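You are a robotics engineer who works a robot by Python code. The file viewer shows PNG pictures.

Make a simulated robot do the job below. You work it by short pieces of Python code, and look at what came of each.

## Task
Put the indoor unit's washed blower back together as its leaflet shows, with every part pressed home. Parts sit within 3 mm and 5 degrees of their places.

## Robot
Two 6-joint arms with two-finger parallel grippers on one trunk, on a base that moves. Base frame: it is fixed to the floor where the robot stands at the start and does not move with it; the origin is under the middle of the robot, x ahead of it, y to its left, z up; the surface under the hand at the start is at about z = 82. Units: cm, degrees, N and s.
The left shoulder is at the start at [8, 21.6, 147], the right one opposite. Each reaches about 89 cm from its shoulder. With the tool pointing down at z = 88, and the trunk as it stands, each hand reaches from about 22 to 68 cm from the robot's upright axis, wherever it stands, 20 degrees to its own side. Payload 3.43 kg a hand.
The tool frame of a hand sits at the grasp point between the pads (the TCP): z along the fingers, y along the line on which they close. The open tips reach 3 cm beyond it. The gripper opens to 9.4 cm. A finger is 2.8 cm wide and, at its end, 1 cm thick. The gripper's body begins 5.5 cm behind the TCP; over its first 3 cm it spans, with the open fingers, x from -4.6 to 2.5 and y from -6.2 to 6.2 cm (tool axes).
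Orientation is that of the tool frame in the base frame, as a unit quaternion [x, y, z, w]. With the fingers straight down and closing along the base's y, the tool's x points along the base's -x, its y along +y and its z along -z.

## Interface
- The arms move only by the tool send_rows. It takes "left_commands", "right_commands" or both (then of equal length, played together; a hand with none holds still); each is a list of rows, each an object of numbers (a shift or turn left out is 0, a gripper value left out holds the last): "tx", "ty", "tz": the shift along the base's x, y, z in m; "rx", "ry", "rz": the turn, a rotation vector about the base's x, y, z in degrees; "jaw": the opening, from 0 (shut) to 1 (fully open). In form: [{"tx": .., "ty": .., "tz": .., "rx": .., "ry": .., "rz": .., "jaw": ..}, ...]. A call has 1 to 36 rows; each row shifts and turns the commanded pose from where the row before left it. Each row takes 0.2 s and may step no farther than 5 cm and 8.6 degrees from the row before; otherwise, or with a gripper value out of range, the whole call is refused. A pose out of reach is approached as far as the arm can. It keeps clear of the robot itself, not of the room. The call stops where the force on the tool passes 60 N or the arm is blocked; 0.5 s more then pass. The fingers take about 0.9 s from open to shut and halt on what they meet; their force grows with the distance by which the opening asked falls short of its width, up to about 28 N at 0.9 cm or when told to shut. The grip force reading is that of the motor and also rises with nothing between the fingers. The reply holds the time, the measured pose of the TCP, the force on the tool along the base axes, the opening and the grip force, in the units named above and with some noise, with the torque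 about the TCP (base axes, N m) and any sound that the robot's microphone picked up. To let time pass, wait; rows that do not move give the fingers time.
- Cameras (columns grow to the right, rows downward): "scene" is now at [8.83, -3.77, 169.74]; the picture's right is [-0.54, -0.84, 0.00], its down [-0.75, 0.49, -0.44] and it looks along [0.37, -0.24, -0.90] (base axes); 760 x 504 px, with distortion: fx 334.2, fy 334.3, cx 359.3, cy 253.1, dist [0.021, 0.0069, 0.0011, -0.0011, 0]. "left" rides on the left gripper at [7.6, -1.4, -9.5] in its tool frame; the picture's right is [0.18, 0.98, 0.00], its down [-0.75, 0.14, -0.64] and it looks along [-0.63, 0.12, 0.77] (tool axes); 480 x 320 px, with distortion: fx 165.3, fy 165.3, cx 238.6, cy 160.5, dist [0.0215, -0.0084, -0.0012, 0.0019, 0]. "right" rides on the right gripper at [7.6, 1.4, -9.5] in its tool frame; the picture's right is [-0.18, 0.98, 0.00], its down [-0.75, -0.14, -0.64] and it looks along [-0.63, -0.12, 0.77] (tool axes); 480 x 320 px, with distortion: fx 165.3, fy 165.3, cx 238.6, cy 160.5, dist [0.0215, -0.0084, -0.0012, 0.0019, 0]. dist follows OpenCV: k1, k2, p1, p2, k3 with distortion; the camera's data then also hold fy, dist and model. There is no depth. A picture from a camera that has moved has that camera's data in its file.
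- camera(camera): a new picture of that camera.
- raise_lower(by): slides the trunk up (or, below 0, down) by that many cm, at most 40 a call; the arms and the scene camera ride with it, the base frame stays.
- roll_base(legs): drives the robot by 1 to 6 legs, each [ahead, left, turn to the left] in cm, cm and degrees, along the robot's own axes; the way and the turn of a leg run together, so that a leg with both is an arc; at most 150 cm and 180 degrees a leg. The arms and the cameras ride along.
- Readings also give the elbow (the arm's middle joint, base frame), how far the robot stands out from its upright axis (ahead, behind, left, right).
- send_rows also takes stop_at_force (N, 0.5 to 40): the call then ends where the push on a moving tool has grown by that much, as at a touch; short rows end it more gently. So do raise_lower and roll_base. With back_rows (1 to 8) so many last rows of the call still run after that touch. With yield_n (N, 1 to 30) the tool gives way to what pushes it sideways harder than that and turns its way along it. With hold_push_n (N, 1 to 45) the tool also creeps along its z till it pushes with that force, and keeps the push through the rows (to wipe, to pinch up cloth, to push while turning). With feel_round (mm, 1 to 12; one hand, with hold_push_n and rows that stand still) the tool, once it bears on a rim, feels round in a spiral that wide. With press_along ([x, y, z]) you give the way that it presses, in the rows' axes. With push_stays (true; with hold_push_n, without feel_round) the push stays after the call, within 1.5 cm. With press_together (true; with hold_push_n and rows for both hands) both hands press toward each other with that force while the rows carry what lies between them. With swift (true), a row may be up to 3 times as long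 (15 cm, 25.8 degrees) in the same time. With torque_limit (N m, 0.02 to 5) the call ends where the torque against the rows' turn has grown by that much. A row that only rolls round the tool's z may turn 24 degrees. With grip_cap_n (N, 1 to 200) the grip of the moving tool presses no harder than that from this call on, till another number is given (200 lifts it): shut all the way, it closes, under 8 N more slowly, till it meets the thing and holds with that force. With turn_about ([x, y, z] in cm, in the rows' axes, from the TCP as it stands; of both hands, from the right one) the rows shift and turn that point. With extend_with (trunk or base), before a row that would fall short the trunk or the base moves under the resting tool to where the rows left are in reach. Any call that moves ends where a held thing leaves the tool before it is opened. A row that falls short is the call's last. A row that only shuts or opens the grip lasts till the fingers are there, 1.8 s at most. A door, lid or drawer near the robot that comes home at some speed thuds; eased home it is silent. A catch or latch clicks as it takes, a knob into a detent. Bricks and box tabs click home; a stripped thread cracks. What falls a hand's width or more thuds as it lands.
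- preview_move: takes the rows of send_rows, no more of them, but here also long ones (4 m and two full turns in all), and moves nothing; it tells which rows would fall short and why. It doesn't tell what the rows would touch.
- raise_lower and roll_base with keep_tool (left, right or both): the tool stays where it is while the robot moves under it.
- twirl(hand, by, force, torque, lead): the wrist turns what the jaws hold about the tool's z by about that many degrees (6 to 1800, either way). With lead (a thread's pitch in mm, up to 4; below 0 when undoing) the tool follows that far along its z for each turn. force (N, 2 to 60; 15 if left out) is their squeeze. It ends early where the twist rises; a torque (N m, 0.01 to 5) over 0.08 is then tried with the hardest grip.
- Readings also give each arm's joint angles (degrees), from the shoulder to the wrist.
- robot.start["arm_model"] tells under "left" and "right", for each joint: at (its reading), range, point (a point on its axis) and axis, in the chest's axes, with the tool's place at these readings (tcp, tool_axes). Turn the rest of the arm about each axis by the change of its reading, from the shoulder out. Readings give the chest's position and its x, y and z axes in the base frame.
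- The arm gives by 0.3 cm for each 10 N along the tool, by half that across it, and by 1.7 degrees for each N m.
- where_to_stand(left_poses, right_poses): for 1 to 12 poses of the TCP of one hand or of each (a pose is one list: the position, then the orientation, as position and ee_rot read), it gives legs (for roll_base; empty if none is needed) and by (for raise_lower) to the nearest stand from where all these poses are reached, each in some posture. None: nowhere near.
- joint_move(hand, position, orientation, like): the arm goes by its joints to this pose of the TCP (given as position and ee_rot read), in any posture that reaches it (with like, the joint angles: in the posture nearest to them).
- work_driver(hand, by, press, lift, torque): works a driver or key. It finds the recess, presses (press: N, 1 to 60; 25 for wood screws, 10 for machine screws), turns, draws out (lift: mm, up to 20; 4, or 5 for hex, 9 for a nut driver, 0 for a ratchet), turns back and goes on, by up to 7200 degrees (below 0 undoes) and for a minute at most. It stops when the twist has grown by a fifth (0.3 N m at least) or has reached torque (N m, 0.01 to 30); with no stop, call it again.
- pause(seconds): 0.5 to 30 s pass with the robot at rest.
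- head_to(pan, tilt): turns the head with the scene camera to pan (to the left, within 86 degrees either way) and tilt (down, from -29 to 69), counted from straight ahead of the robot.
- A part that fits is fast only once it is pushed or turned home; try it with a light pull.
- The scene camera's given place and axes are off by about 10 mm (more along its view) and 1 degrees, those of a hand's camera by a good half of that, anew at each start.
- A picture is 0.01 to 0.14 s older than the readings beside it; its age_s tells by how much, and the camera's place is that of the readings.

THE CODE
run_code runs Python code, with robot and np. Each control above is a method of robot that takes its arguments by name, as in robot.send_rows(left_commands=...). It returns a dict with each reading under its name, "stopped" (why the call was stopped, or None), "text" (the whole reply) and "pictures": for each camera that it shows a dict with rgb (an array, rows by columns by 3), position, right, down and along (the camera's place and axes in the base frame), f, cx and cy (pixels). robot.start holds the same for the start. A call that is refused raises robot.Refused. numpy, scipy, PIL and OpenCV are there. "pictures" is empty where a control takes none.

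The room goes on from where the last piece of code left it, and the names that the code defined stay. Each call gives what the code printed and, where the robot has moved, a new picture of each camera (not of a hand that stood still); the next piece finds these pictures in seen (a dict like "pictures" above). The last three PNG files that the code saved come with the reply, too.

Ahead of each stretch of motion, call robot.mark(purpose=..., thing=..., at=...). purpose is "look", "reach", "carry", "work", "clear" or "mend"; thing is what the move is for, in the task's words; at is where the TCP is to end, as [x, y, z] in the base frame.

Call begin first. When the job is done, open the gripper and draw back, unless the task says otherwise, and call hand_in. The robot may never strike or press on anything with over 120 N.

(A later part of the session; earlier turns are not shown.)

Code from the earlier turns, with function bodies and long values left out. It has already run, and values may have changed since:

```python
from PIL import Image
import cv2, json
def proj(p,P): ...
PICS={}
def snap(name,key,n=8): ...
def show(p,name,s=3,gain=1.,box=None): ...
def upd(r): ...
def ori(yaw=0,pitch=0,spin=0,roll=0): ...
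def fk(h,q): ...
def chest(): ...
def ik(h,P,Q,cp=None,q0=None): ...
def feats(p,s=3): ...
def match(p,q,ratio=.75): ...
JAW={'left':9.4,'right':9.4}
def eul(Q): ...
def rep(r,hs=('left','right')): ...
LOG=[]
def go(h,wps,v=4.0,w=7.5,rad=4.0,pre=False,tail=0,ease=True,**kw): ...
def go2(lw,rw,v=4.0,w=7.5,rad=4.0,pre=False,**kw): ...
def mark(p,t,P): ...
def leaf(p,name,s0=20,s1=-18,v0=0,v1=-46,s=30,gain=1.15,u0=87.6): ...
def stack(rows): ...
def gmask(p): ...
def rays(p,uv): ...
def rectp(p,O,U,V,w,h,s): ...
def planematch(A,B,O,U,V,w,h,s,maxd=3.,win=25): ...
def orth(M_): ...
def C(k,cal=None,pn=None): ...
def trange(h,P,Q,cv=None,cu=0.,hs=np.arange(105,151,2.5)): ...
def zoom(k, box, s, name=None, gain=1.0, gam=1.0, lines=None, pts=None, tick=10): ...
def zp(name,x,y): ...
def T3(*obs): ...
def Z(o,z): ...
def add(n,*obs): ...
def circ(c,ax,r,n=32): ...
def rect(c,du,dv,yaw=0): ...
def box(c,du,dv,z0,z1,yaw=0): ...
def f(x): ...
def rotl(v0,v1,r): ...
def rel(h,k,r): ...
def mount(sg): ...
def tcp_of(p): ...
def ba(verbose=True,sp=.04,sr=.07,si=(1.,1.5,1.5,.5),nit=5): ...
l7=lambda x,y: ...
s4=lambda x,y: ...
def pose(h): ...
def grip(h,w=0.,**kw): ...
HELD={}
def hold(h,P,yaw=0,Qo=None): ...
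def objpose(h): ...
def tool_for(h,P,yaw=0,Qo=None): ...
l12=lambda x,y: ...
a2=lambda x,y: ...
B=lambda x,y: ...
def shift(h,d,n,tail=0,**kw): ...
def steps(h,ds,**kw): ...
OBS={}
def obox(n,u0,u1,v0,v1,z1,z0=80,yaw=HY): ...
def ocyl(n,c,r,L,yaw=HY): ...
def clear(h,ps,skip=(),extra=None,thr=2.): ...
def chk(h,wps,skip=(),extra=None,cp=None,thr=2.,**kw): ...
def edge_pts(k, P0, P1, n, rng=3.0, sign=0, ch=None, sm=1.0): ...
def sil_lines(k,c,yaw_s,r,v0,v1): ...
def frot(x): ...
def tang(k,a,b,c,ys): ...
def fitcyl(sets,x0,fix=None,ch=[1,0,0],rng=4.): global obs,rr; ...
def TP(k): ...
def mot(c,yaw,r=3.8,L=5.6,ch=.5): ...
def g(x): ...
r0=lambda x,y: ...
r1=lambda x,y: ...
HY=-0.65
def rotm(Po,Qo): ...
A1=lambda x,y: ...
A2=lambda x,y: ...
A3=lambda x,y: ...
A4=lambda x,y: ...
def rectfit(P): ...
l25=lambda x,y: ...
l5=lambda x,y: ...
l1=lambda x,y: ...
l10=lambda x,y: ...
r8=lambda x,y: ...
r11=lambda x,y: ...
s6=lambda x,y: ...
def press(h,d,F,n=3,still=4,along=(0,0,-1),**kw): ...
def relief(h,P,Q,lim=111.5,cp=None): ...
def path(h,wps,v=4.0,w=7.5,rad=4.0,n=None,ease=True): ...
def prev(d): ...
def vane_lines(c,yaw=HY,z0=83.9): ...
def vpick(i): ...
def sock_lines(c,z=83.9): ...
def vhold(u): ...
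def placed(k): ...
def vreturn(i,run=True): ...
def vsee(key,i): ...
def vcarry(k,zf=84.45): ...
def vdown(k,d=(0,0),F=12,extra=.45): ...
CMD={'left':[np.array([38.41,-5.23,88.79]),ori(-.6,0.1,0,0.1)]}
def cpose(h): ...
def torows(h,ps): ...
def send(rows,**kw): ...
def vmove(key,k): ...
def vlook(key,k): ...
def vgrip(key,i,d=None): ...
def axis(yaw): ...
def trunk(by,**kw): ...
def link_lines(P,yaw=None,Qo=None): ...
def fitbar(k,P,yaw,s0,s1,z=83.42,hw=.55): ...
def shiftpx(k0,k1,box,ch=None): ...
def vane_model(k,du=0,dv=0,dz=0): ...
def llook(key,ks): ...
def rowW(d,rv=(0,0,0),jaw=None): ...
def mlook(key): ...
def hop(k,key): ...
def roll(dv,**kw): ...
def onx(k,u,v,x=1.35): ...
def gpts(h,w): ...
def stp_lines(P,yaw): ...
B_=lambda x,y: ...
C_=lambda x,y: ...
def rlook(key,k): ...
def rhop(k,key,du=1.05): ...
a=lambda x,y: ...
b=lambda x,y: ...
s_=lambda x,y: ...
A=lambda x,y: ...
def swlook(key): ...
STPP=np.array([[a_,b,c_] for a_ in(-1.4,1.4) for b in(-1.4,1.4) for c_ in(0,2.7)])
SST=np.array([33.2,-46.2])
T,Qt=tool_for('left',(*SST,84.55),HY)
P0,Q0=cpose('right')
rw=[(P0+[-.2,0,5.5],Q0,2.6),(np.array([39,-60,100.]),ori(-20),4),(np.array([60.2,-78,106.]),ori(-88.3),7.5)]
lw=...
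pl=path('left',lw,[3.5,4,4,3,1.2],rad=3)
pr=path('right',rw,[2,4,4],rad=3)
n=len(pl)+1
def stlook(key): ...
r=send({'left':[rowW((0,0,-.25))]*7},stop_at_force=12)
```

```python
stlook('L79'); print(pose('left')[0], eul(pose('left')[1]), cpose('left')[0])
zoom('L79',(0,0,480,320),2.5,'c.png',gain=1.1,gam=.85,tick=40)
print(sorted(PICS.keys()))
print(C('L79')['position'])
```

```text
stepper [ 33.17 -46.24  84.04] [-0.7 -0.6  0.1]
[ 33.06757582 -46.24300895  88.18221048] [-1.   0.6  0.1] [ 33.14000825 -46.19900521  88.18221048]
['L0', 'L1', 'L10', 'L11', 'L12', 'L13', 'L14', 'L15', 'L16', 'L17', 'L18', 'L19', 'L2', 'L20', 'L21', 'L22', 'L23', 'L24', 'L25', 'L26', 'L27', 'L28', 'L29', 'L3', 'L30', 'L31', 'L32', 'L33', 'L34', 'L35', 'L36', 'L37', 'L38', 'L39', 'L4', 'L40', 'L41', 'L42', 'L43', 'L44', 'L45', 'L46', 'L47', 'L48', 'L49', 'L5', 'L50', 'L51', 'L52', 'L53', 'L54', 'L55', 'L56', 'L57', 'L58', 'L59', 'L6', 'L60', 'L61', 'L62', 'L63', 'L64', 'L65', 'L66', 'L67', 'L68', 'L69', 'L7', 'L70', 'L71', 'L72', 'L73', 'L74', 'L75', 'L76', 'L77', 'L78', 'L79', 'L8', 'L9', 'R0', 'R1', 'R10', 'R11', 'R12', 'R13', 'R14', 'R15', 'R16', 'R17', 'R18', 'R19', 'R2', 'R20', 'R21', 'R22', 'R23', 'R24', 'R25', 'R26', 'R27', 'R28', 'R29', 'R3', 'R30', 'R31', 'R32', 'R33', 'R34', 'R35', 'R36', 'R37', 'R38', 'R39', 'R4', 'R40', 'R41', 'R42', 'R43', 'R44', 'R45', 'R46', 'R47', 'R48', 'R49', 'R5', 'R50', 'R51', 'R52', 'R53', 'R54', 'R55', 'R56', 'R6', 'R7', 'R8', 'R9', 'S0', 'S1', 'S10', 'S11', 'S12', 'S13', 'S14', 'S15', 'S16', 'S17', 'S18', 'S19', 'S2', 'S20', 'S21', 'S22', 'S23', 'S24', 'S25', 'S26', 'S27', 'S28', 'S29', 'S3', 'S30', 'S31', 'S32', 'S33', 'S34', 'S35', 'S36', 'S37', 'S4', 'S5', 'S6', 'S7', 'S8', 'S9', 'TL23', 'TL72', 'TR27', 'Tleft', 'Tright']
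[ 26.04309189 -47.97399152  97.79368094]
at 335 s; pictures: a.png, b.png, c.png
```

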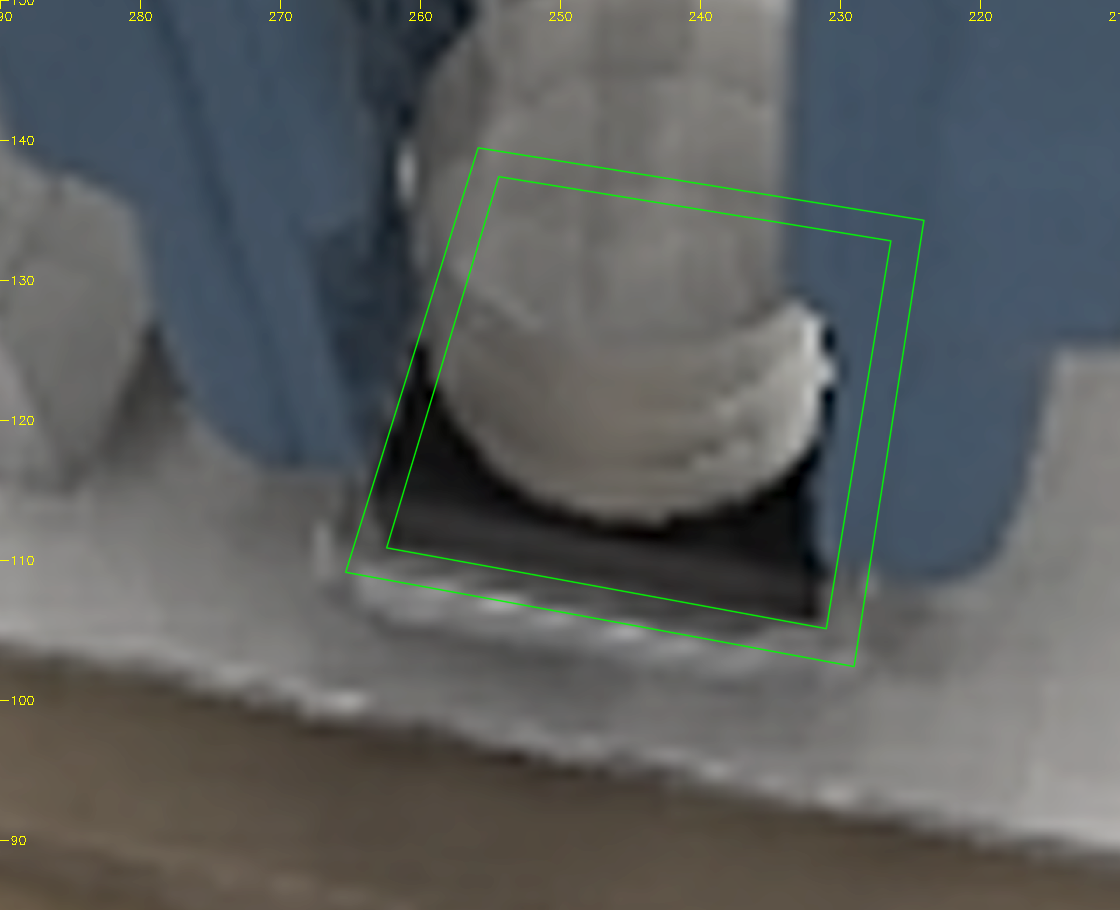

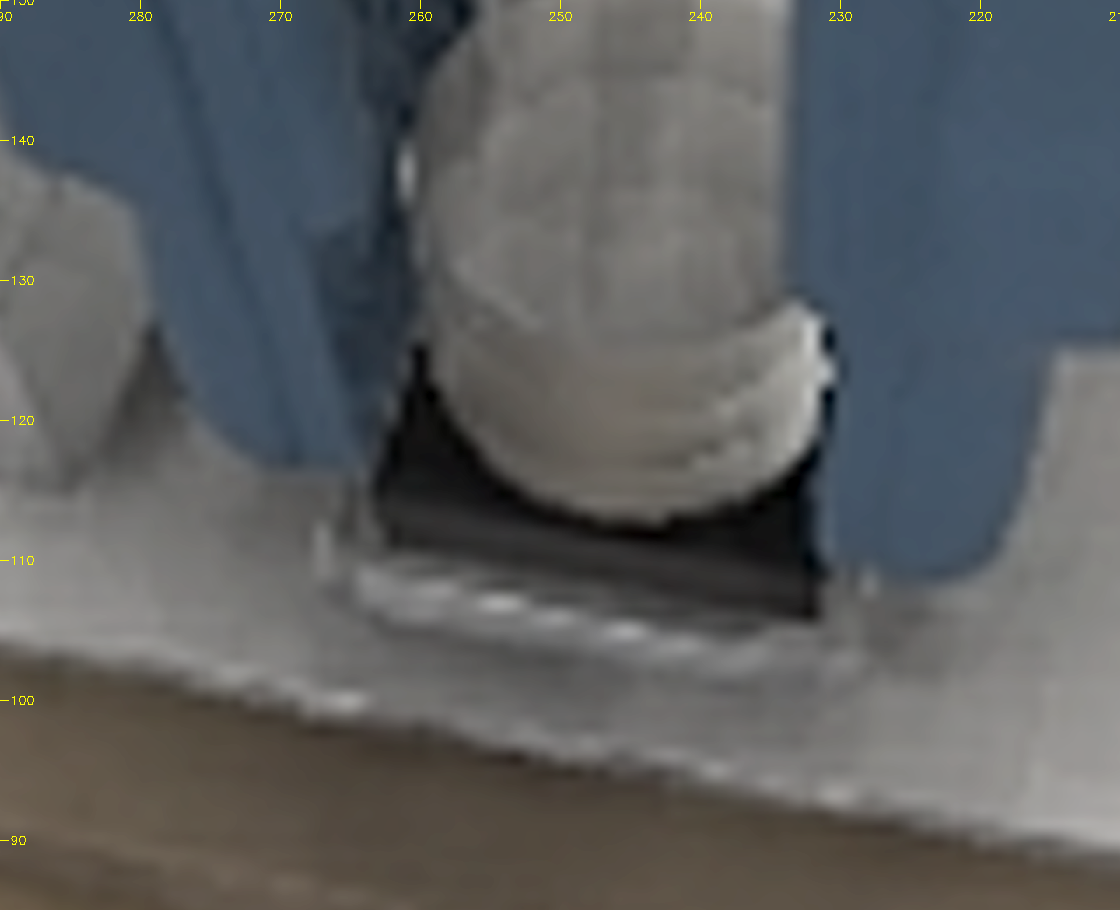

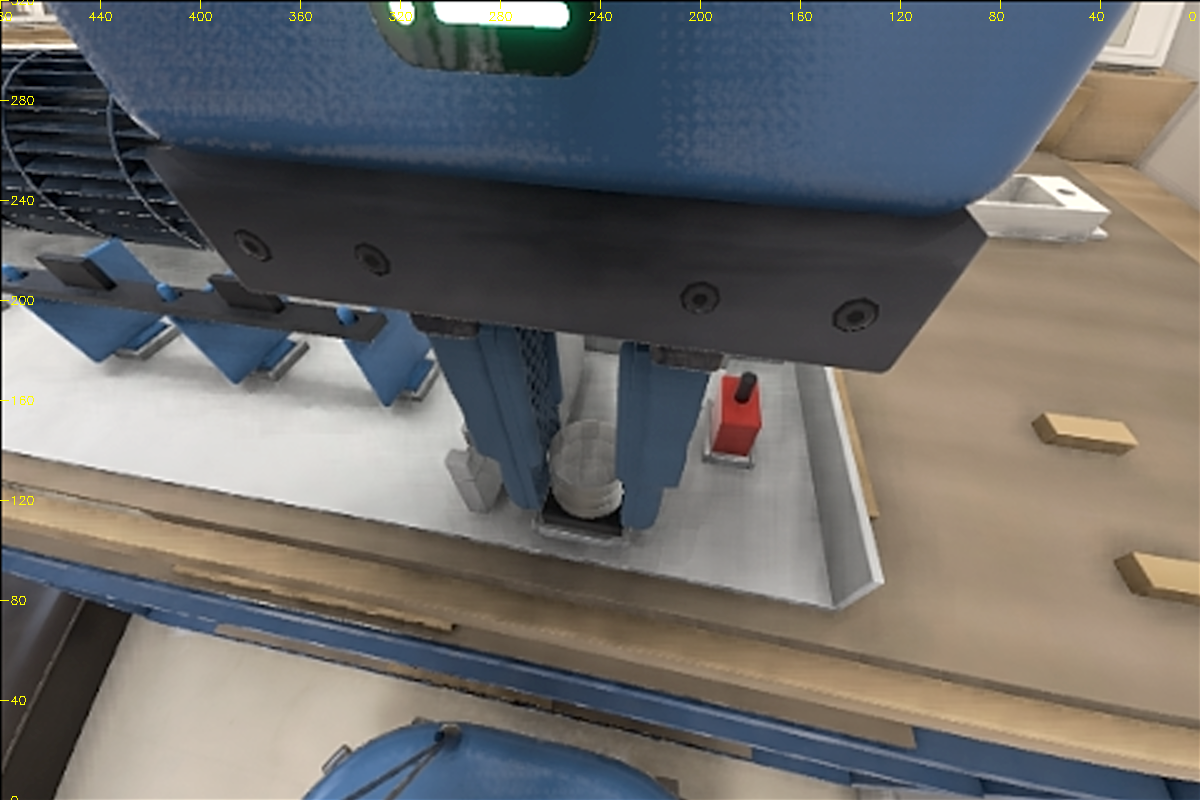

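```python
Po,Qo=objpose('left')
for k in ['L70','L71','L72','L73','L74','L75','L76','L77','L78']:
    p=C(k); print(k,p['position'].round(1),proj(p,[Po[0],Po[1],84.05]).round(1))
for l in LOG[-4:]: print(l['text'])
```

```text
L70 [ 31.9 -13.8  98.7] [[-10000. -10000.]]
L71 [32.1 -7.1 98.9] [[-10000. -10000.]]
L72 [ 46.   14.3 115.1] [[-10000. -10000.]]
L73 [ 46.9  14.9 100.3] [[-10000. -10000.]]
L74 [46.8 15.  96.9] [[-10000. -10000.]]
L75 [46.9 15.1 97. ] [[-10000. -10000.]]
L76 [ 47.   15.  106.2] [[-10000. -10000.]]
L77 [ 26.2 -47.9  98.5] [[243.2 118.9]]
L78 [ 26.  -48.   97.8] [[243.5 122.5]]
time: 326.8
left_position: [54.76, 9.89, 96.84]
left_ee_rot: [-0.16, 0.987, -0.001, 0.001]
left_force: [0.3, -0.6, 0.3]
left_moment: [0.02, 0.0, -0.01]
left_width: 2.46
left_gripper_force: 28.0
left_joint angles: [42.4, 34.3, 0.0, 67.5, 0.1, -101.8, -12.8]
left_elbow: [27.56, -6.49, 114.45]
right_position: [26.29, -57.12, 87.99]
right_ee_rot: [0.099, 0.995, -0.001, 0.0]
right_force: [1.2, -0.2, 0.8]
right_moment: [-0.1, 0.1, 0.02]
right_width: 1.28
right_gripper_force: 27.7
right_joint angles: [-19.8, -12.9, 0.0, 113.7, -0.2, -100.7, 20.0]
right_elbow: [-5.14, -62.07, 106.1]
right joints allow a turn about the tool's z of: [150.0, -190.0]
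trunk travel left (down, up): [-75.5, 8.5]
robot x, y, heading: [-4.76, -38.47, -11.1]
stands out: [54.2, 33.7, 64.3, 35.5]
chest position: [-4.5, -38.35, 142.35]
chest axes: [[0.9811, -0.1937, 0.0], [0.1937, 0.9811, -0.0001], [0.0, 0.0001, 1.0]]
head pan, tilt: [0.0, 58.0]
heard: snap
stopped in row 7 (right hand): the force on the tool changed by as much as was asked; the commanded pose now lies on the row's line, as far along as the tool got
time: 327.5
left_position: [54.76, 9.92, 96.84]
left_ee_rot: [-0.16, 0.987, -0.001, 0.001]
left_force: [-0.4, -0.2, -0.3]
left_mean force: [-0.04, -0.02, -0.31]
left_moment: [0.02, 0.03, 0.02]
left_width: 2.46
left_gripper_force: 27.9
left_joint angles: [42.4, 34.3, 0.0, 67.5, 0.1, -101.7, -12.8]
left_elbow: [27.56, -6.49, 114.45]
right_position: [26.11, -56.95, 87.91]
right_ee_rot: [0.099, 0.995, 0.0, 0.0]
right_force: [-0.2, -0.8, 0.5]
right_mean force: [0.39, -0.94, 0.73]
right_moment: [-0.02, 0.02, 0.01]
right_width: 2.59
right_gripper_force: 0.1
right_joint angles: [-19.9, -13.1, 0.0, 113.7, 0.0, -100.6, 20.2]
right_elbow: [-5.45, -62.03, 106.39]
right joints allow a turn about the tool's z of: [150.0, -190.0]
trunk travel left (down, up): [-75.5, 8.5]
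robot x, y, heading: [-4.76, -38.46, -11.1]
stands out: [54.2, 33.7, 64.3, 35.5]
chest position: [-4.5, -38.31, 142.36]
chest axes: [[0.9811, -0.1936, 0.0001], [0.1936, 0.9811, -0.0004], [0.0, 0.0004, 1.0]]
head pan, tilt: [0.0, 58.0]
time: 332.8
left_position: [23.98, -51.63, 88.78]
left_ee_rot: [0.103, 0.995, -0.001, 0.002]
left_force: [-0.4, -0.2, -0.1]
left_moment: [0.05, -0.03, 0.0]
left_width: 2.46
left_gripper_force: 28.3
left_joint angles: [-52.3, 1.6, 0.0, 100.6, -0.1, -102.0, 51.6]
left_elbow: [9.89, -22.98, 106.06]
right_position: [44.66, -87.78, 106.24]
right_ee_rot: [0.76, 0.644, 0.026, 0.08]
right_force: [0.9, -0.6, -0.2]
right_moment: [0.01, -0.03, 0.0]
right_width: 7.5
right_gripper_force: 0.1
right_joint angles: [19.0, 28.6, 0.0, 94.2, -0.2, -113.3, 69.1]
right_elbow: [17.05, -71.54, 112.42]
left joints allow a turn about the tool's z of: [220.0, -120.0]
right joints allow a turn about the tool's z of: [100.0, -240.0]
trunk travel left (down, up): [-75.5, 8.5]
robot x, y, heading: [-4.76, -38.47, -11.1]
stands out: [63.1, 33.7, 36.4, 43.1]
chest position: [-4.47, -38.39, 142.36]
chest axes: [[0.9811, -0.1937, -0.0003], [0.1937, 0.9811, 0.0001], [0.0003, -0.0002, 1.0]]
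head pan, tilt: [0.0, 58.0]
time: 334.6
left_position: [23.98, -51.63, 88.1]
left_ee_rot: [0.101, 0.995, -0.001, 0.005]
left_force: [2.3, 0.8, 1.4]
left_moment: [0.02, -0.1, 0.02]
left_width: 2.46
left_gripper_force: 28.0
left_joint angles: [-52.6, 1.5, 0.0, 99.7, -0.5, -100.7, 52.1]
left_elbow: [9.52, -22.99, 106.18]
right_position: [44.69, -87.76, 106.24]
right_ee_rot: [0.76, 0.644, 0.026, 0.079]
right_force: [0.6, -0.3, 0.1]
right_moment: [0.0, -0.01, -0.02]
right_width: 7.5
right_gripper_force: 0.0
right_joint angles: [19.0, 28.6, 0.0, 94.3, -0.2, -113.3, 69.1]
right_elbow: [17.05, -71.54, 112.42]
left joints allow a turn about the tool's z of: [220.0, -120.0]
trunk travel left (down, up): [-75.5, 8.5]
robot x, y, heading: [-4.75, -38.47, -11.1]
stands out: [63.1, 33.7, 36.4, 43.1]
chest position: [-4.42, -38.36, 142.35]
chest axes: [[0.9811, -0.1937, -0.0006], [0.1937, 0.9811, -0.0002], [0.0006, 0.0001, 1.0]]
head pan, tilt: [0.0, 58.0]
stopped in row 6 (left hand): the force on the tool changed by as much as was asked; the commanded pose now lies on the row's line, as far along as the tool got
at 335 s; pictures: none, as the robot has not moved
```

```python
L=[rect([Po[0],Po[1],84.05],3.15,3.15,HY),rect(Po,2.75,2.75,HY)]
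zoom('L77',(210,85,290,150),12,'a.png',gain=1.2,gam=.8,lines=L)
ims=[]
for k in ['R53','R54','R55']:
    p=C(k); uv=proj(p,[Po[0],Po[1],84.05])[0]; print(k,p['position'].round(1),uv)
    if uv[0]>0: ims.append(zoom(k,(uv[0]-30,uv[1]-30,uv[0]+30,uv[1]+30),9,k,gain=1.2,gam=.8,lines=L))
for k in PICS:
    if k[0] in 'LR':
        p=C(k); uv=proj(p,[Po[0],Po[1],84.05])[0]; d=np.linalg.norm(p['position']-Po)
        if 10<uv[0]<470 and 10<uv[1]<230 and d<24: print(k,p['position'].round(1),uv.round(),round(d,1))
if ims: Image.fromarray(stack([ims])).save('b.png')
```

```text
R53 [ 48.8 -50.9  97.2] [-10000. -10000.]
R54 [ 28.9 -49.9  98.4] [295.68957843  76.07086829]
R55 [ 29.  -49.7  97.6] [297.19812475  77.92378826]
L54 [ 31.1 -39.   99.4] [135.  30.] 17.1
L55 [ 31.1 -39.   98.4] [130.  33.] 16.2
R45 [ 31.3 -28.7  99. ] [50. 98.] 23.1
R46 [ 31.4 -28.9  99. ] [51. 97.] 23.0
R47 [ 31.1 -28.9  98.9] [ 53. 101.] 22.9
R48 [ 31.2 -29.   98.9] [52. 99.] 22.9
R49 [ 31.3 -36.1  99.1] [125.  80.] 18.2
R50 [ 31.5 -35.7  99.1] [120.  79.] 18.4
R51 [ 31.4 -28.9  98.7] [49. 97.] 22.8
R54 [ 28.9 -49.9  98.4] [296.  76.] 15.4
R55 [ 29.  -49.7  97.6] [297.  78.] 14.6
L77 [ 26.2 -47.9  98.5] [243. 119.] 16.2
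L78 [ 26.  -48.   97.8] [244. 122.] 15.6
L79 [ 26.  -48.   97.8] [244. 122.] 15.6
at 335 s; pictures: a.png, b.png
```

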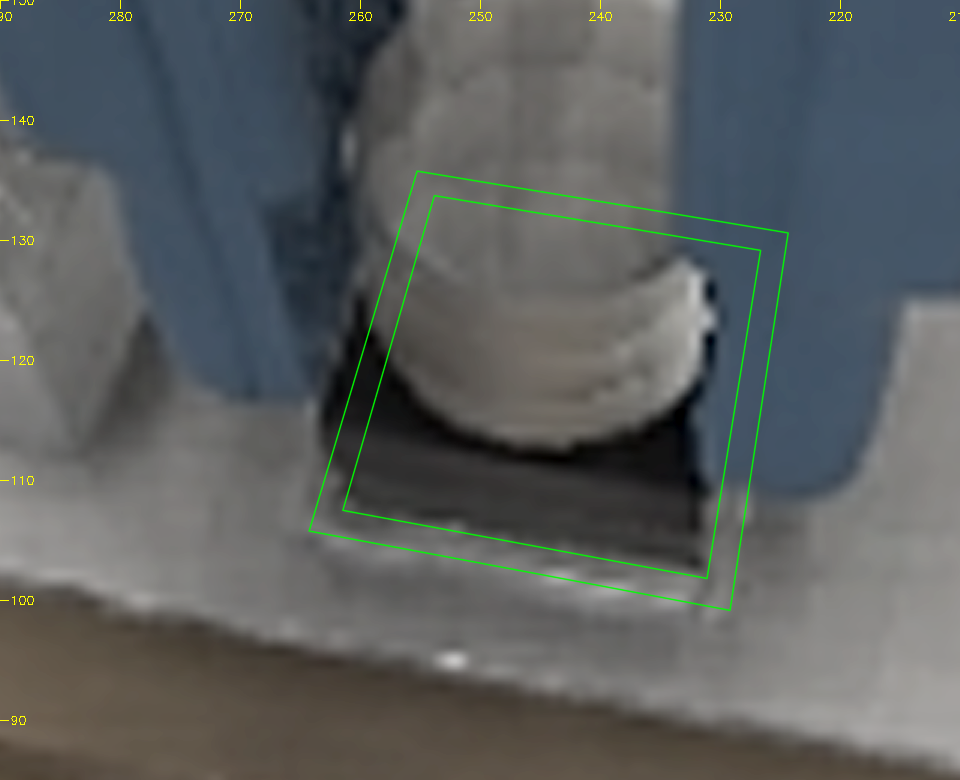

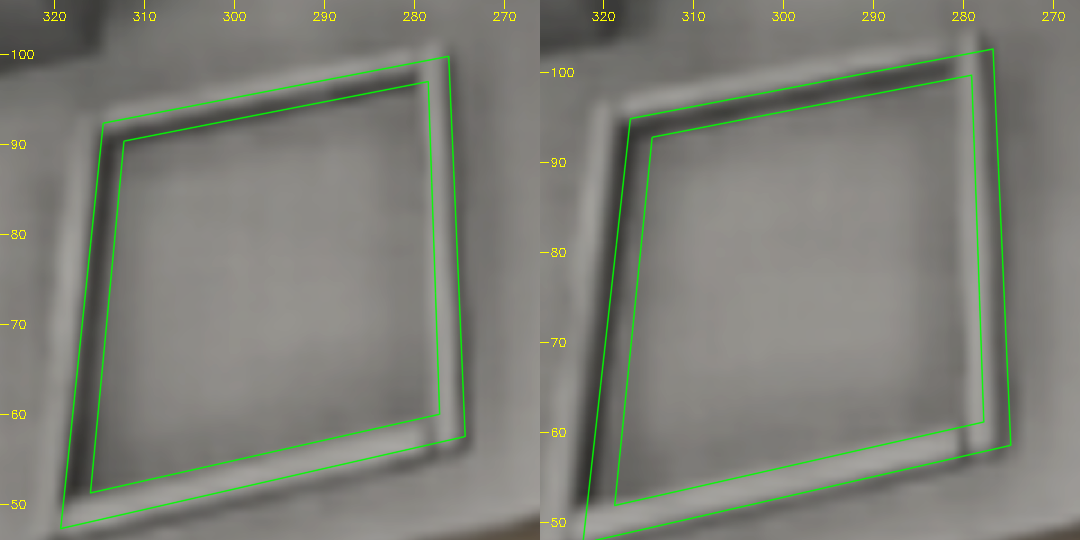

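```python
def topv(k,c,half,s,name=None,gain=1.2,gam=.8,lines=None,grid=.5):
    # plan view on the level plane through c: up = +u, left = +v
    p=C(k); n=int(2*half*s); a,b=np.meshgrid(np.arange(n)/s,np.arange(n)/s)
    P=np.stack([c[0]+half-b,c[1]+half-a,np.full_like(a,c[2])],-1).reshape(-1,3)
    uv=proj(p,P).reshape(n,n,2).astype(np.float32)
    im=cv2.remap(p['rgb'],uv[...,0],uv[...,1],cv2.INTER_CUBIC)
    im=np.clip(255*(np.clip(im*float(gain)/255,0,1))**gam,0,255).astype(np.uint8).copy()
    T=lambda u,v:(int(round((c[1]+half-v)*s)),int(round((c[0]+half-u)*s)))
    for u in np.arange(np.ceil((c[0]-half)/grid)*grid,c[0]+half,grid):
        y=T(u,0)[1]; cv2.line(im,(0,y),(8,y),(255,255,0),1); cv2.putText(im,'%.1f'%u,(10,y+4),0,.35,(255,255,0),1)
    for v in np.arange(np.ceil((c[1]-half)/grid)*grid,c[1]+half,grid):
        x=T(0,v)[0]; cv2.line(im,(x,0),(x,8),(255,255,0),1); cv2.putText(im,'%.1f'%v,(x-16,20),0,.35,(255,255,0),1)
    for L in lines or []:
        for i in range(len(L)-1): cv2.line(im,T(*L[i][:2]),T(*L[i+1][:2]),(0,255,0),1,cv2.LINE_AA)
    if name: Image.fromarray(im).save(name)
    return im
c=[33.17,-46.24,84.05]
a=topv('L79',c,2.5,120,gain=1.5,gam=.7); b=topv('L77',c,2.5,120,gain=1.5,gam=.7); d=topv('R54',c,2.5,120); e=topv('R55',c,2.5,120)
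Image.fromarray(stack([[a,b],[d,e]])).save('a.png')
im=[zoom(k,(220,95,275,135),12,k,gain=2.,gam=.6) for k in('L74','L75','L76','L77')]
Image.fromarray(stack([im[:2],im[2:]])).save('b.png')
```

```text
at 335 s; pictures: a.png, b.png
```

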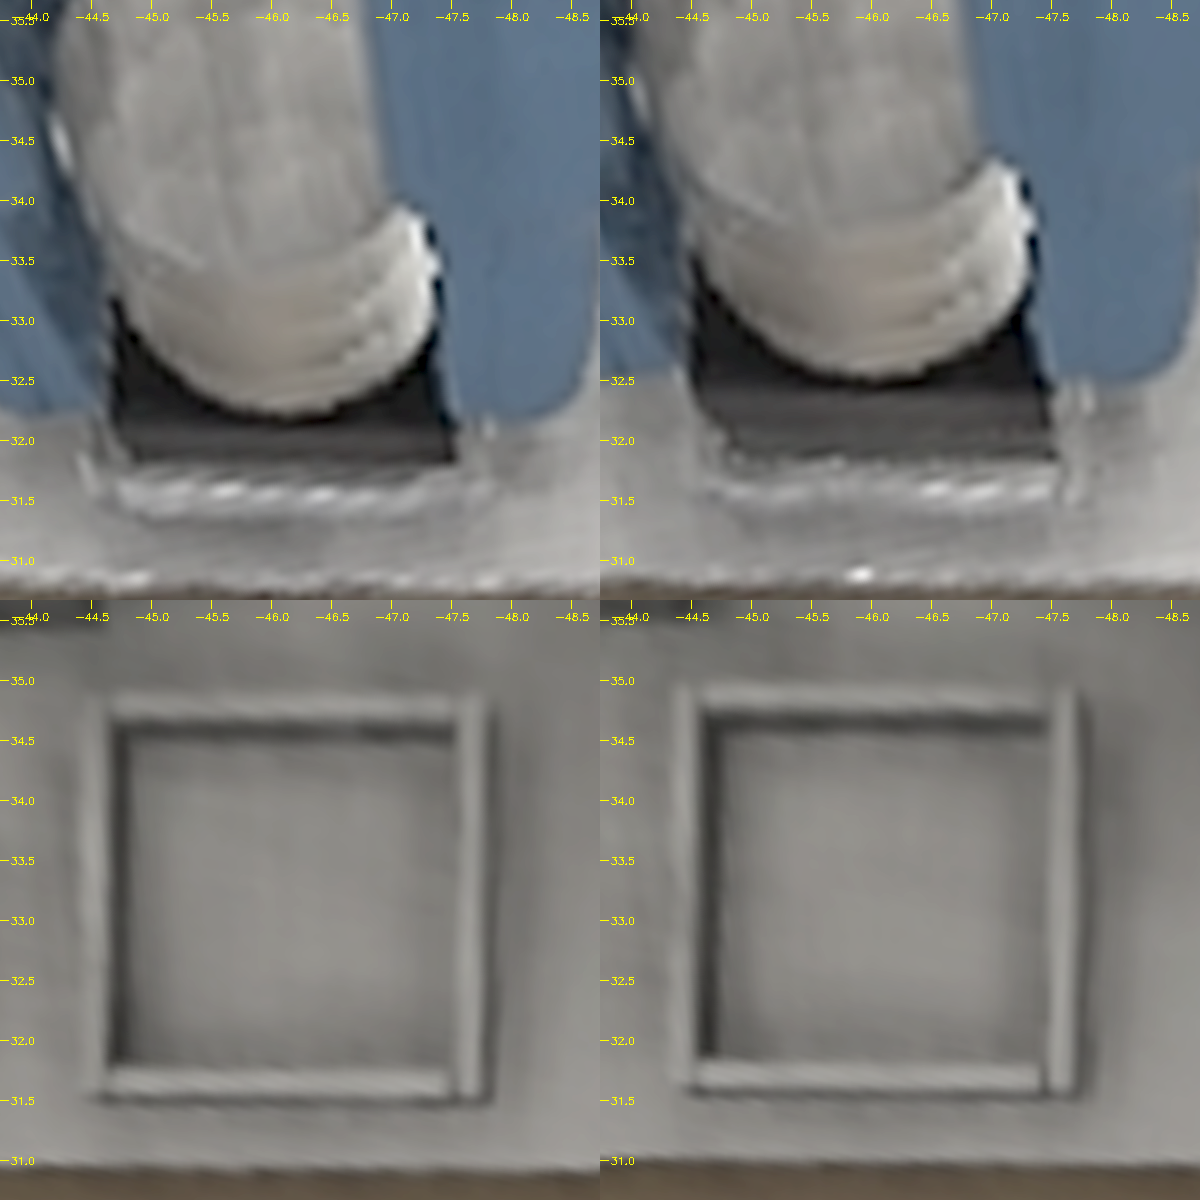

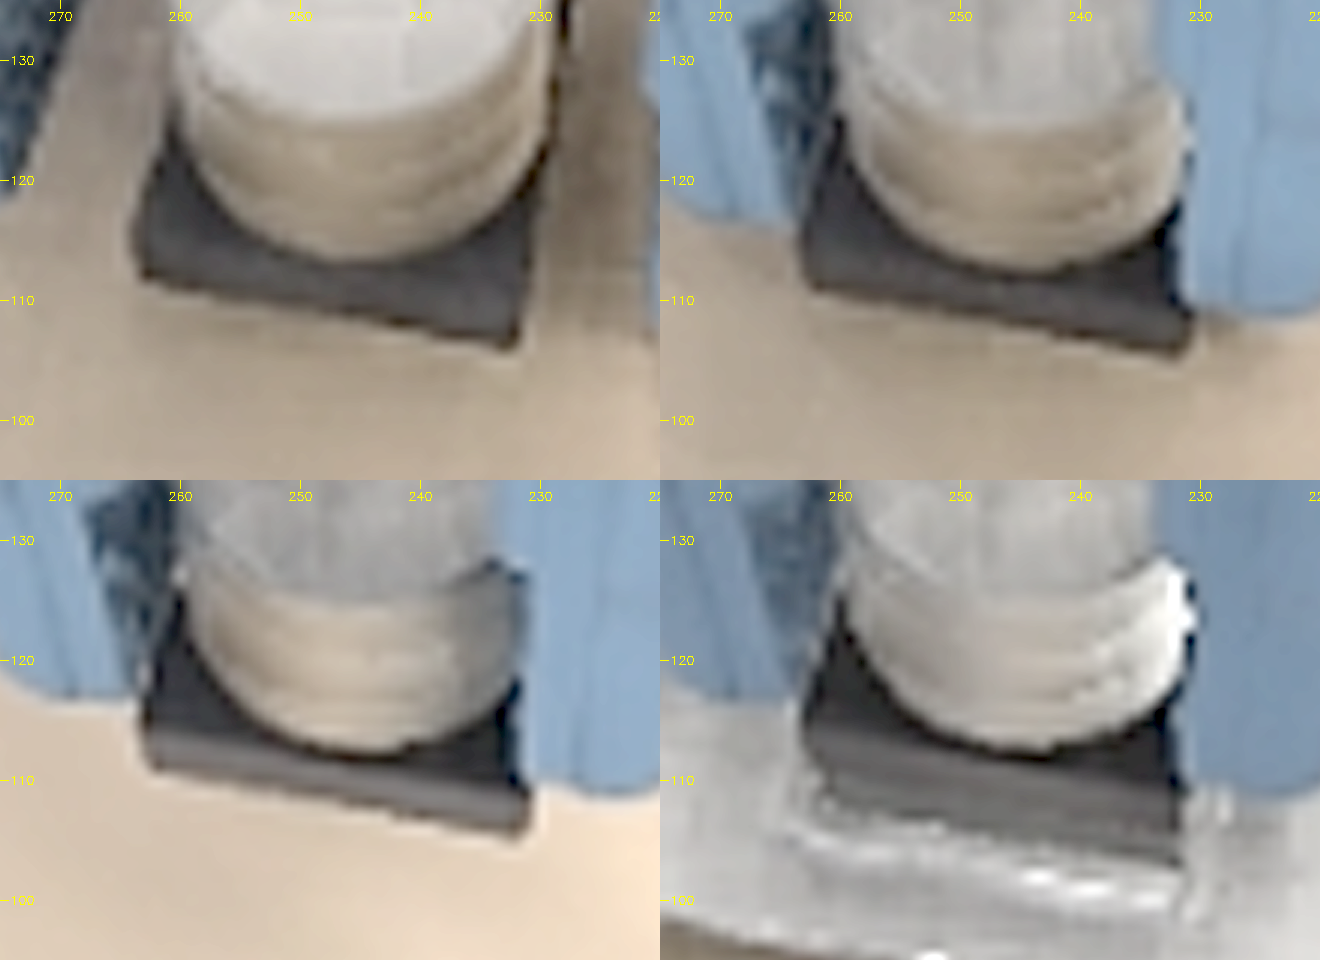

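```python
mark('work','stepper motor',[33.17,-46.16,87.7])
rows=[rowW((.06,.05,.12),(0,.3,.15)),rowW((.02,.02,0))]+[rowW((0,0,-.2)) for i in range(6)]
r=send({'left':rows},stop_at_force=13)
stlook('L80')
```

```text
meas-cmd left [-0.09 -0.03  0.  ] [-0.  -0.3 -0.1]
t 336.8 stopped: stopped in row 8 (left hand): the force on the tool changed by as much as was asked; the commanded pose now lies on the row's line, as far along as the tool got
  left [ 33.13 -46.16  87.7 ] ypr [-0.9  0.  -0. ] F [1.5 2.  1.3] M [ 0.02 -0.04 -0.02] w 2.46 gf 28.2 q [-52.1, 1.7, 0.0, 98.7, 0.0, -100.3, 51.7]
  >> left joints allow a turn about the tool's z of: [220.0, -120.0]
  >> heard: snap
  >> stopped in row 8 (left hand): the force on the tool changed by as much as was asked; the commanded pose now lies on the row's line, as far along as the tool got
stepper [ 33.2  -46.16  83.56] [-0.6 -0.  -0. ]
at 337 s; pictures: scene, left, a.png, b.png
```

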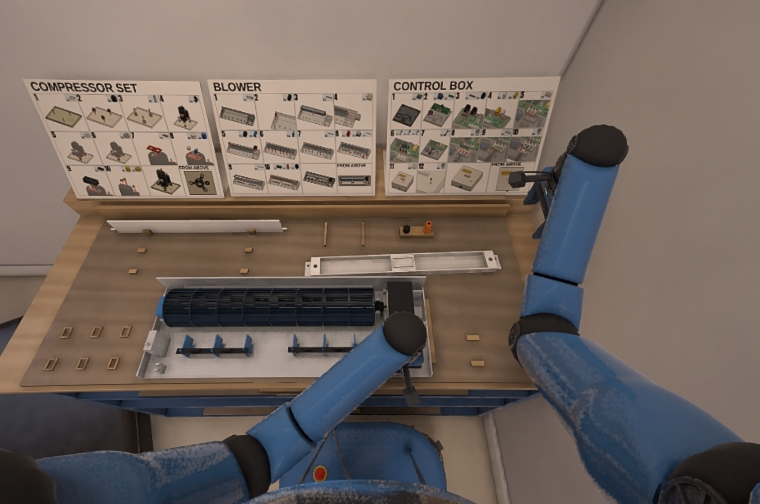

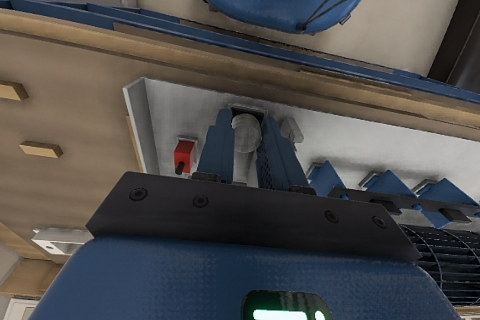

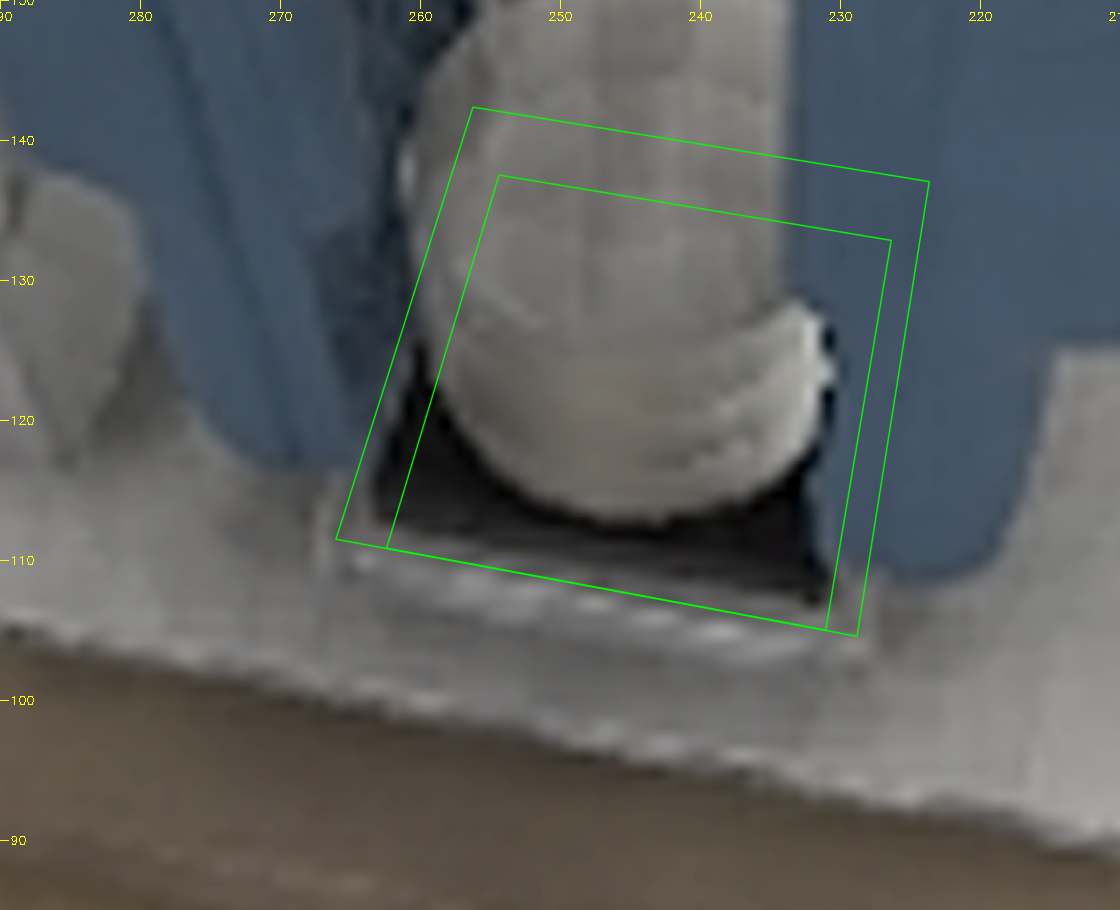

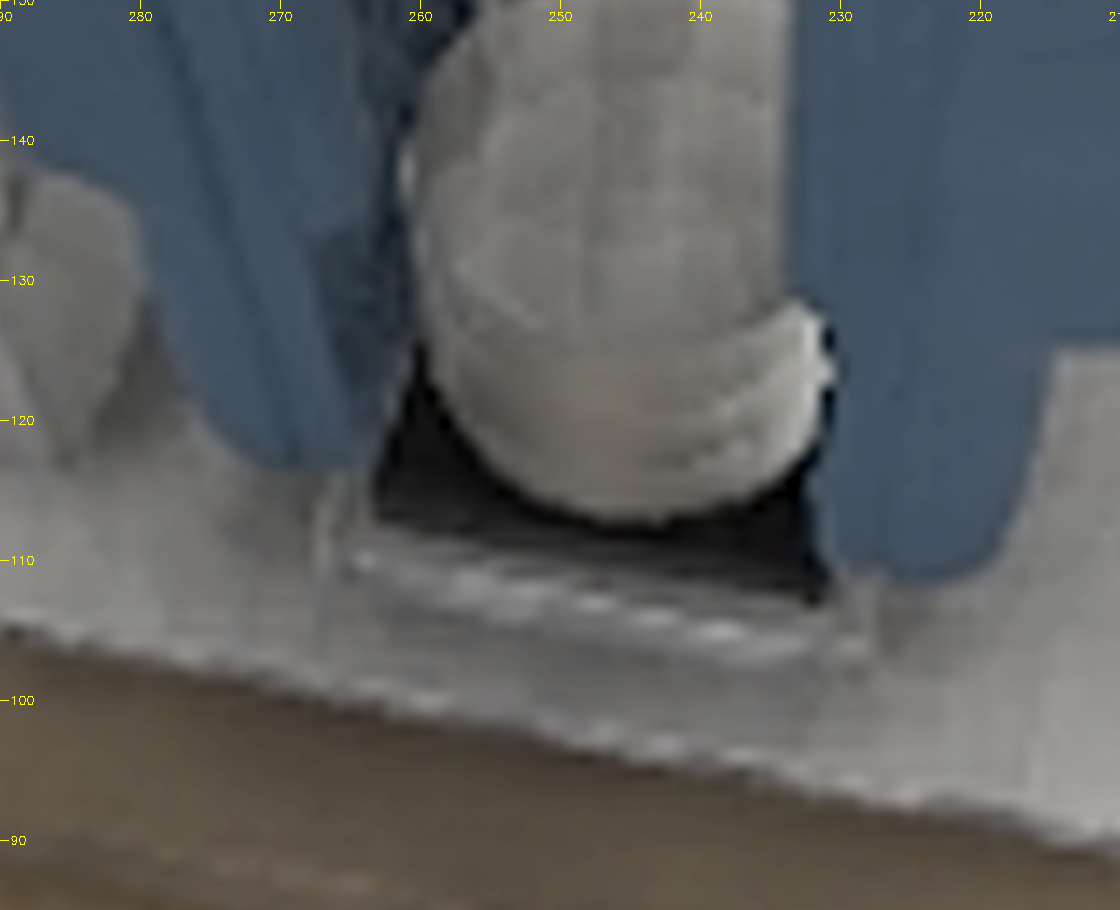

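```python
snap('scene','S38')
cL=[74,8,87]
for k in PICS:
    p=C(k)
    if k[0] in 'LR':
        uv=proj(p,[[74,-16,86],[74,8,86],[74,32,86]]); ok=[(10<a<470 and 5<b<225) for a,b in uv]
        if any(ok) : print(k,p['position'].round(1),uv.round().tolist(),ok)
zoom('S38',(95,205,305,260),6,'a.png',gain=1.3)
a=leaf(C('L3'),None,s=26); b=leaf(C('L4'),None,s=26)
Image.fromarray(a).save('b.png'); Image.fromarray(b).save('c.png')
```

```text
L0 [ 55.3   5.4 123.4] [[108.0, 78.0], [219.0, 118.0], [302.0, 148.0]] [np.True_, np.True_, np.True_]
R0 [ 37.3 -36.  109.6] [[320.0, 212.0], [419.0, 212.0], [513.0, 211.0]] [np.True_, np.True_, np.False_]
L1 [ 55.2 -27.6 123.3] [[270.0, 127.0], [357.0, 142.0], [435.0, 155.0]] [np.True_, np.True_, np.True_]
L5 [ 53.4 -37.  114.1] [[338.0, 103.0], [446.0, 120.0], [535.0, 136.0]] [np.True_, np.True_, np.False_]
L6 [ 56.8 -37.1 113.9] [[351.0, 89.0], [468.0, 109.0], [554.0, 128.0]] [np.True_, np.True_, np.False_]
L7 [ 56.6 -37.1 101.1] [[374.0, 148.0], [514.0, 168.0], [-10000.0, -10000.0]] [np.True_, np.False_, np.False_]
L8 [ 58.2 -37.   94.1] [[409.0, 190.0], [562.0, 207.0], [-10000.0, -10000.0]] [np.True_, np.False_, np.False_]
L9 [ 58.4 -36.8  94. ] [[408.0, 190.0], [563.0, 207.0], [-10000.0, -10000.0]] [np.True_, np.False_, np.False_]
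L12 [ 34.7   5.4 103.4] [[131.0, 138.0], [230.0, 154.0], [316.0, 167.0]] [np.True_, np.True_, np.True_]
L13 [34.2  5.8 98.1] [[121.0, 160.0], [225.0, 173.0], [315.0, 185.0]] [np.True_, np.True_, np.True_]
L14 [34.3  6.1 96.7] [[120.0, 166.0], [225.0, 178.0], [317.0, 189.0]] [np.True_, np.True_, np.True_]
L15 [34.2  5.9 96.5] [[121.0, 163.0], [226.0, 176.0], [317.0, 186.0]] [np.True_, np.True_, np.True_]
L16 [34.3  6.  96.5] [[120.0, 165.0], [225.0, 177.0], [317.0, 188.0]] [np.True_, np.True_, np.True_]
L17 [34.3  6.  96.9] [[120.0, 164.0], [225.0, 177.0], [317.0, 188.0]] [np.True_, np.True_, np.True_]
L18 [34.1  5.9 96.3] [[121.0, 162.0], [226.0, 174.0], [317.0, 185.0]] [np.True_, np.True_, np.True_]
L19 [ 54.5  14.5 105.6] [[267.0, 197.0], [316.0, 96.0], [-10000.0, -10000.0]] [np.True_, np.True_, np.False_]
L20 [ 56.3  15.  101. ] [[268.0, 216.0], [325.0, 113.0], [-10000.0, -10000.0]] [np.True_, np.True_, np.False_]
L21 [57.1 14.8 98. ] [[270.0, 229.0], [337.0, 123.0], [-10000.0, -10000.0]] [np.False_, np.True_, np.False_]
L22 [57.2 14.8 98.1] [[270.0, 229.0], [336.0, 123.0], [-10000.0, -10000.0]] [np.False_, np.True_, np.False_]
L23 [ 57.2  15.  107.9] [[252.0, 192.0], [290.0, 92.0], [-10000.0, -10000.0]] [np.True_, np.True_, np.False_]
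L24 [ 40.9 -11.5 105.5] [[386.0, 88.0], [-10000.0, -10000.0], [-10000.0, -10000.0]] [np.True_, np.False_, np.False_]
R11 [ 38.7 -49.4 108. ] [[433.0, 195.0], [558.0, 177.0], [-10000.0, -10000.0]] [np.True_, np.False_, np.False_]
R12 [ 38.7 -49.6 103.7] [[454.0, 214.0], [-10000.0, -10000.0], [-10000.0, -10000.0]] [np.True_, np.False_, np.False_]
R13 [ 38.7 -48.2 103.7] [[446.0, 214.0], [572.0, 194.0], [-10000.0, -10000.0]] [np.True_, np.False_, np.False_]
R14 [ 38.5 -47.8 103.7] [[441.0, 215.0], [568.0, 194.0], [-10000.0, -10000.0]] [np.True_, np.False_, np.False_]
R15 [ 38.5 -45.9 103.8] [[435.0, 217.0], [568.0, 199.0], [-10000.0, -10000.0]] [np.True_, np.False_, np.False_]
R16 [ 38.5 -46.  103.8] [[435.0, 217.0], [568.0, 198.0], [-10000.0, -10000.0]] [np.True_, np.False_, np.False_]
R17 [ 38.5 -46.7 103.7] [[435.0, 214.0], [565.0, 194.0], [-10000.0, -10000.0]] [np.True_, np.False_, np.False_]
R18 [ 38.5 -45.8 103.8] [[436.0, 219.0], [569.0, 201.0], [-10000.0, -10000.0]] [np.True_, np.False_, np.False_]
L26 [ 76.9 -23.  102.3] [[138.0, 24.0], [-10000.0, -10000.0], [-10000.0, -10000.0]] [np.True_, np.False_, np.False_]
L27 [ 76.9 -22.8  99.2] [[119.0, 28.0], [-10000.0, -10000.0], [-10000.0, -10000.0]] [np.True_, np.False_, np.False_]
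L28 [ 39.3 -49.5 109.5] [[342.0, 220.0], [424.0, 229.0], [494.0, 236.0]] [np.True_, np.False_, np.False_]
R22 [ 47.9  15.4 109.1] [[395.0, 183.0], [477.0, 43.0], [-10000.0, -10000.0]] [np.True_, np.False_, np.False_]
L33 [ 29.5  29.9 105.3] [[16.0, 166.0], [125.0, 173.0], [217.0, 179.0]] [np.True_, np.True_, np.True_]
R23 [ 48.   15.1 104.6] [[415.0, 200.0], [525.0, 46.0], [-10000.0, -10000.0]] [np.True_, np.False_, np.False_]
R24 [ 48.1  15.4 102.1] [[424.0, 214.0], [549.0, 59.0], [-10000.0, -10000.0]] [np.True_, np.False_, np.False_]
R25 [ 48.   15.6 101.2] [[429.0, 219.0], [558.0, 64.0], [-10000.0, -10000.0]] [np.True_, np.False_, np.False_]
L56 [ 37.4  37.5 121.5] [[-18.0, 91.0], [95.0, 102.0], [191.0, 113.0]] [np.False_, np.True_, np.True_]
L57 [37.3 37.4 99.5] [[-83.0, 175.0], [53.0, 182.0], [182.0, 186.0]] [np.False_, np.True_, np.True_]
L58 [ 37.4  37.4 116.4] [[-32.0, 106.0], [87.0, 117.0], [189.0, 127.0]] [np.False_, np.True_, np.True_]
L72 [ 46.   14.3 115.1] [[-54.0, 23.0], [121.0, 116.0], [222.0, 168.0]] [np.False_, np.True_, np.True_]
L73 [ 46.9  14.9 100.3] [[-10000.0, -10000.0], [60.0, 184.0], [215.0, 240.0]] [np.False_, np.True_, np.False_]
L74 [46.8 15.  96.9] [[-10000.0, -10000.0], [36.0, 207.0], [212.0, 260.0]] [np.False_, np.True_, np.False_]
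L75 [46.9 15.1 97. ] [[-10000.0, -10000.0], [36.0, 206.0], [212.0, 259.0]] [np.False_, np.True_, np.False_]
L76 [ 47.   15.  106.2] [[-10000.0, -10000.0], [92.0, 155.0], [218.0, 212.0]] [np.False_, np.True_, np.True_]
at 337 s; pictures: a.png, b.png, c.png
```

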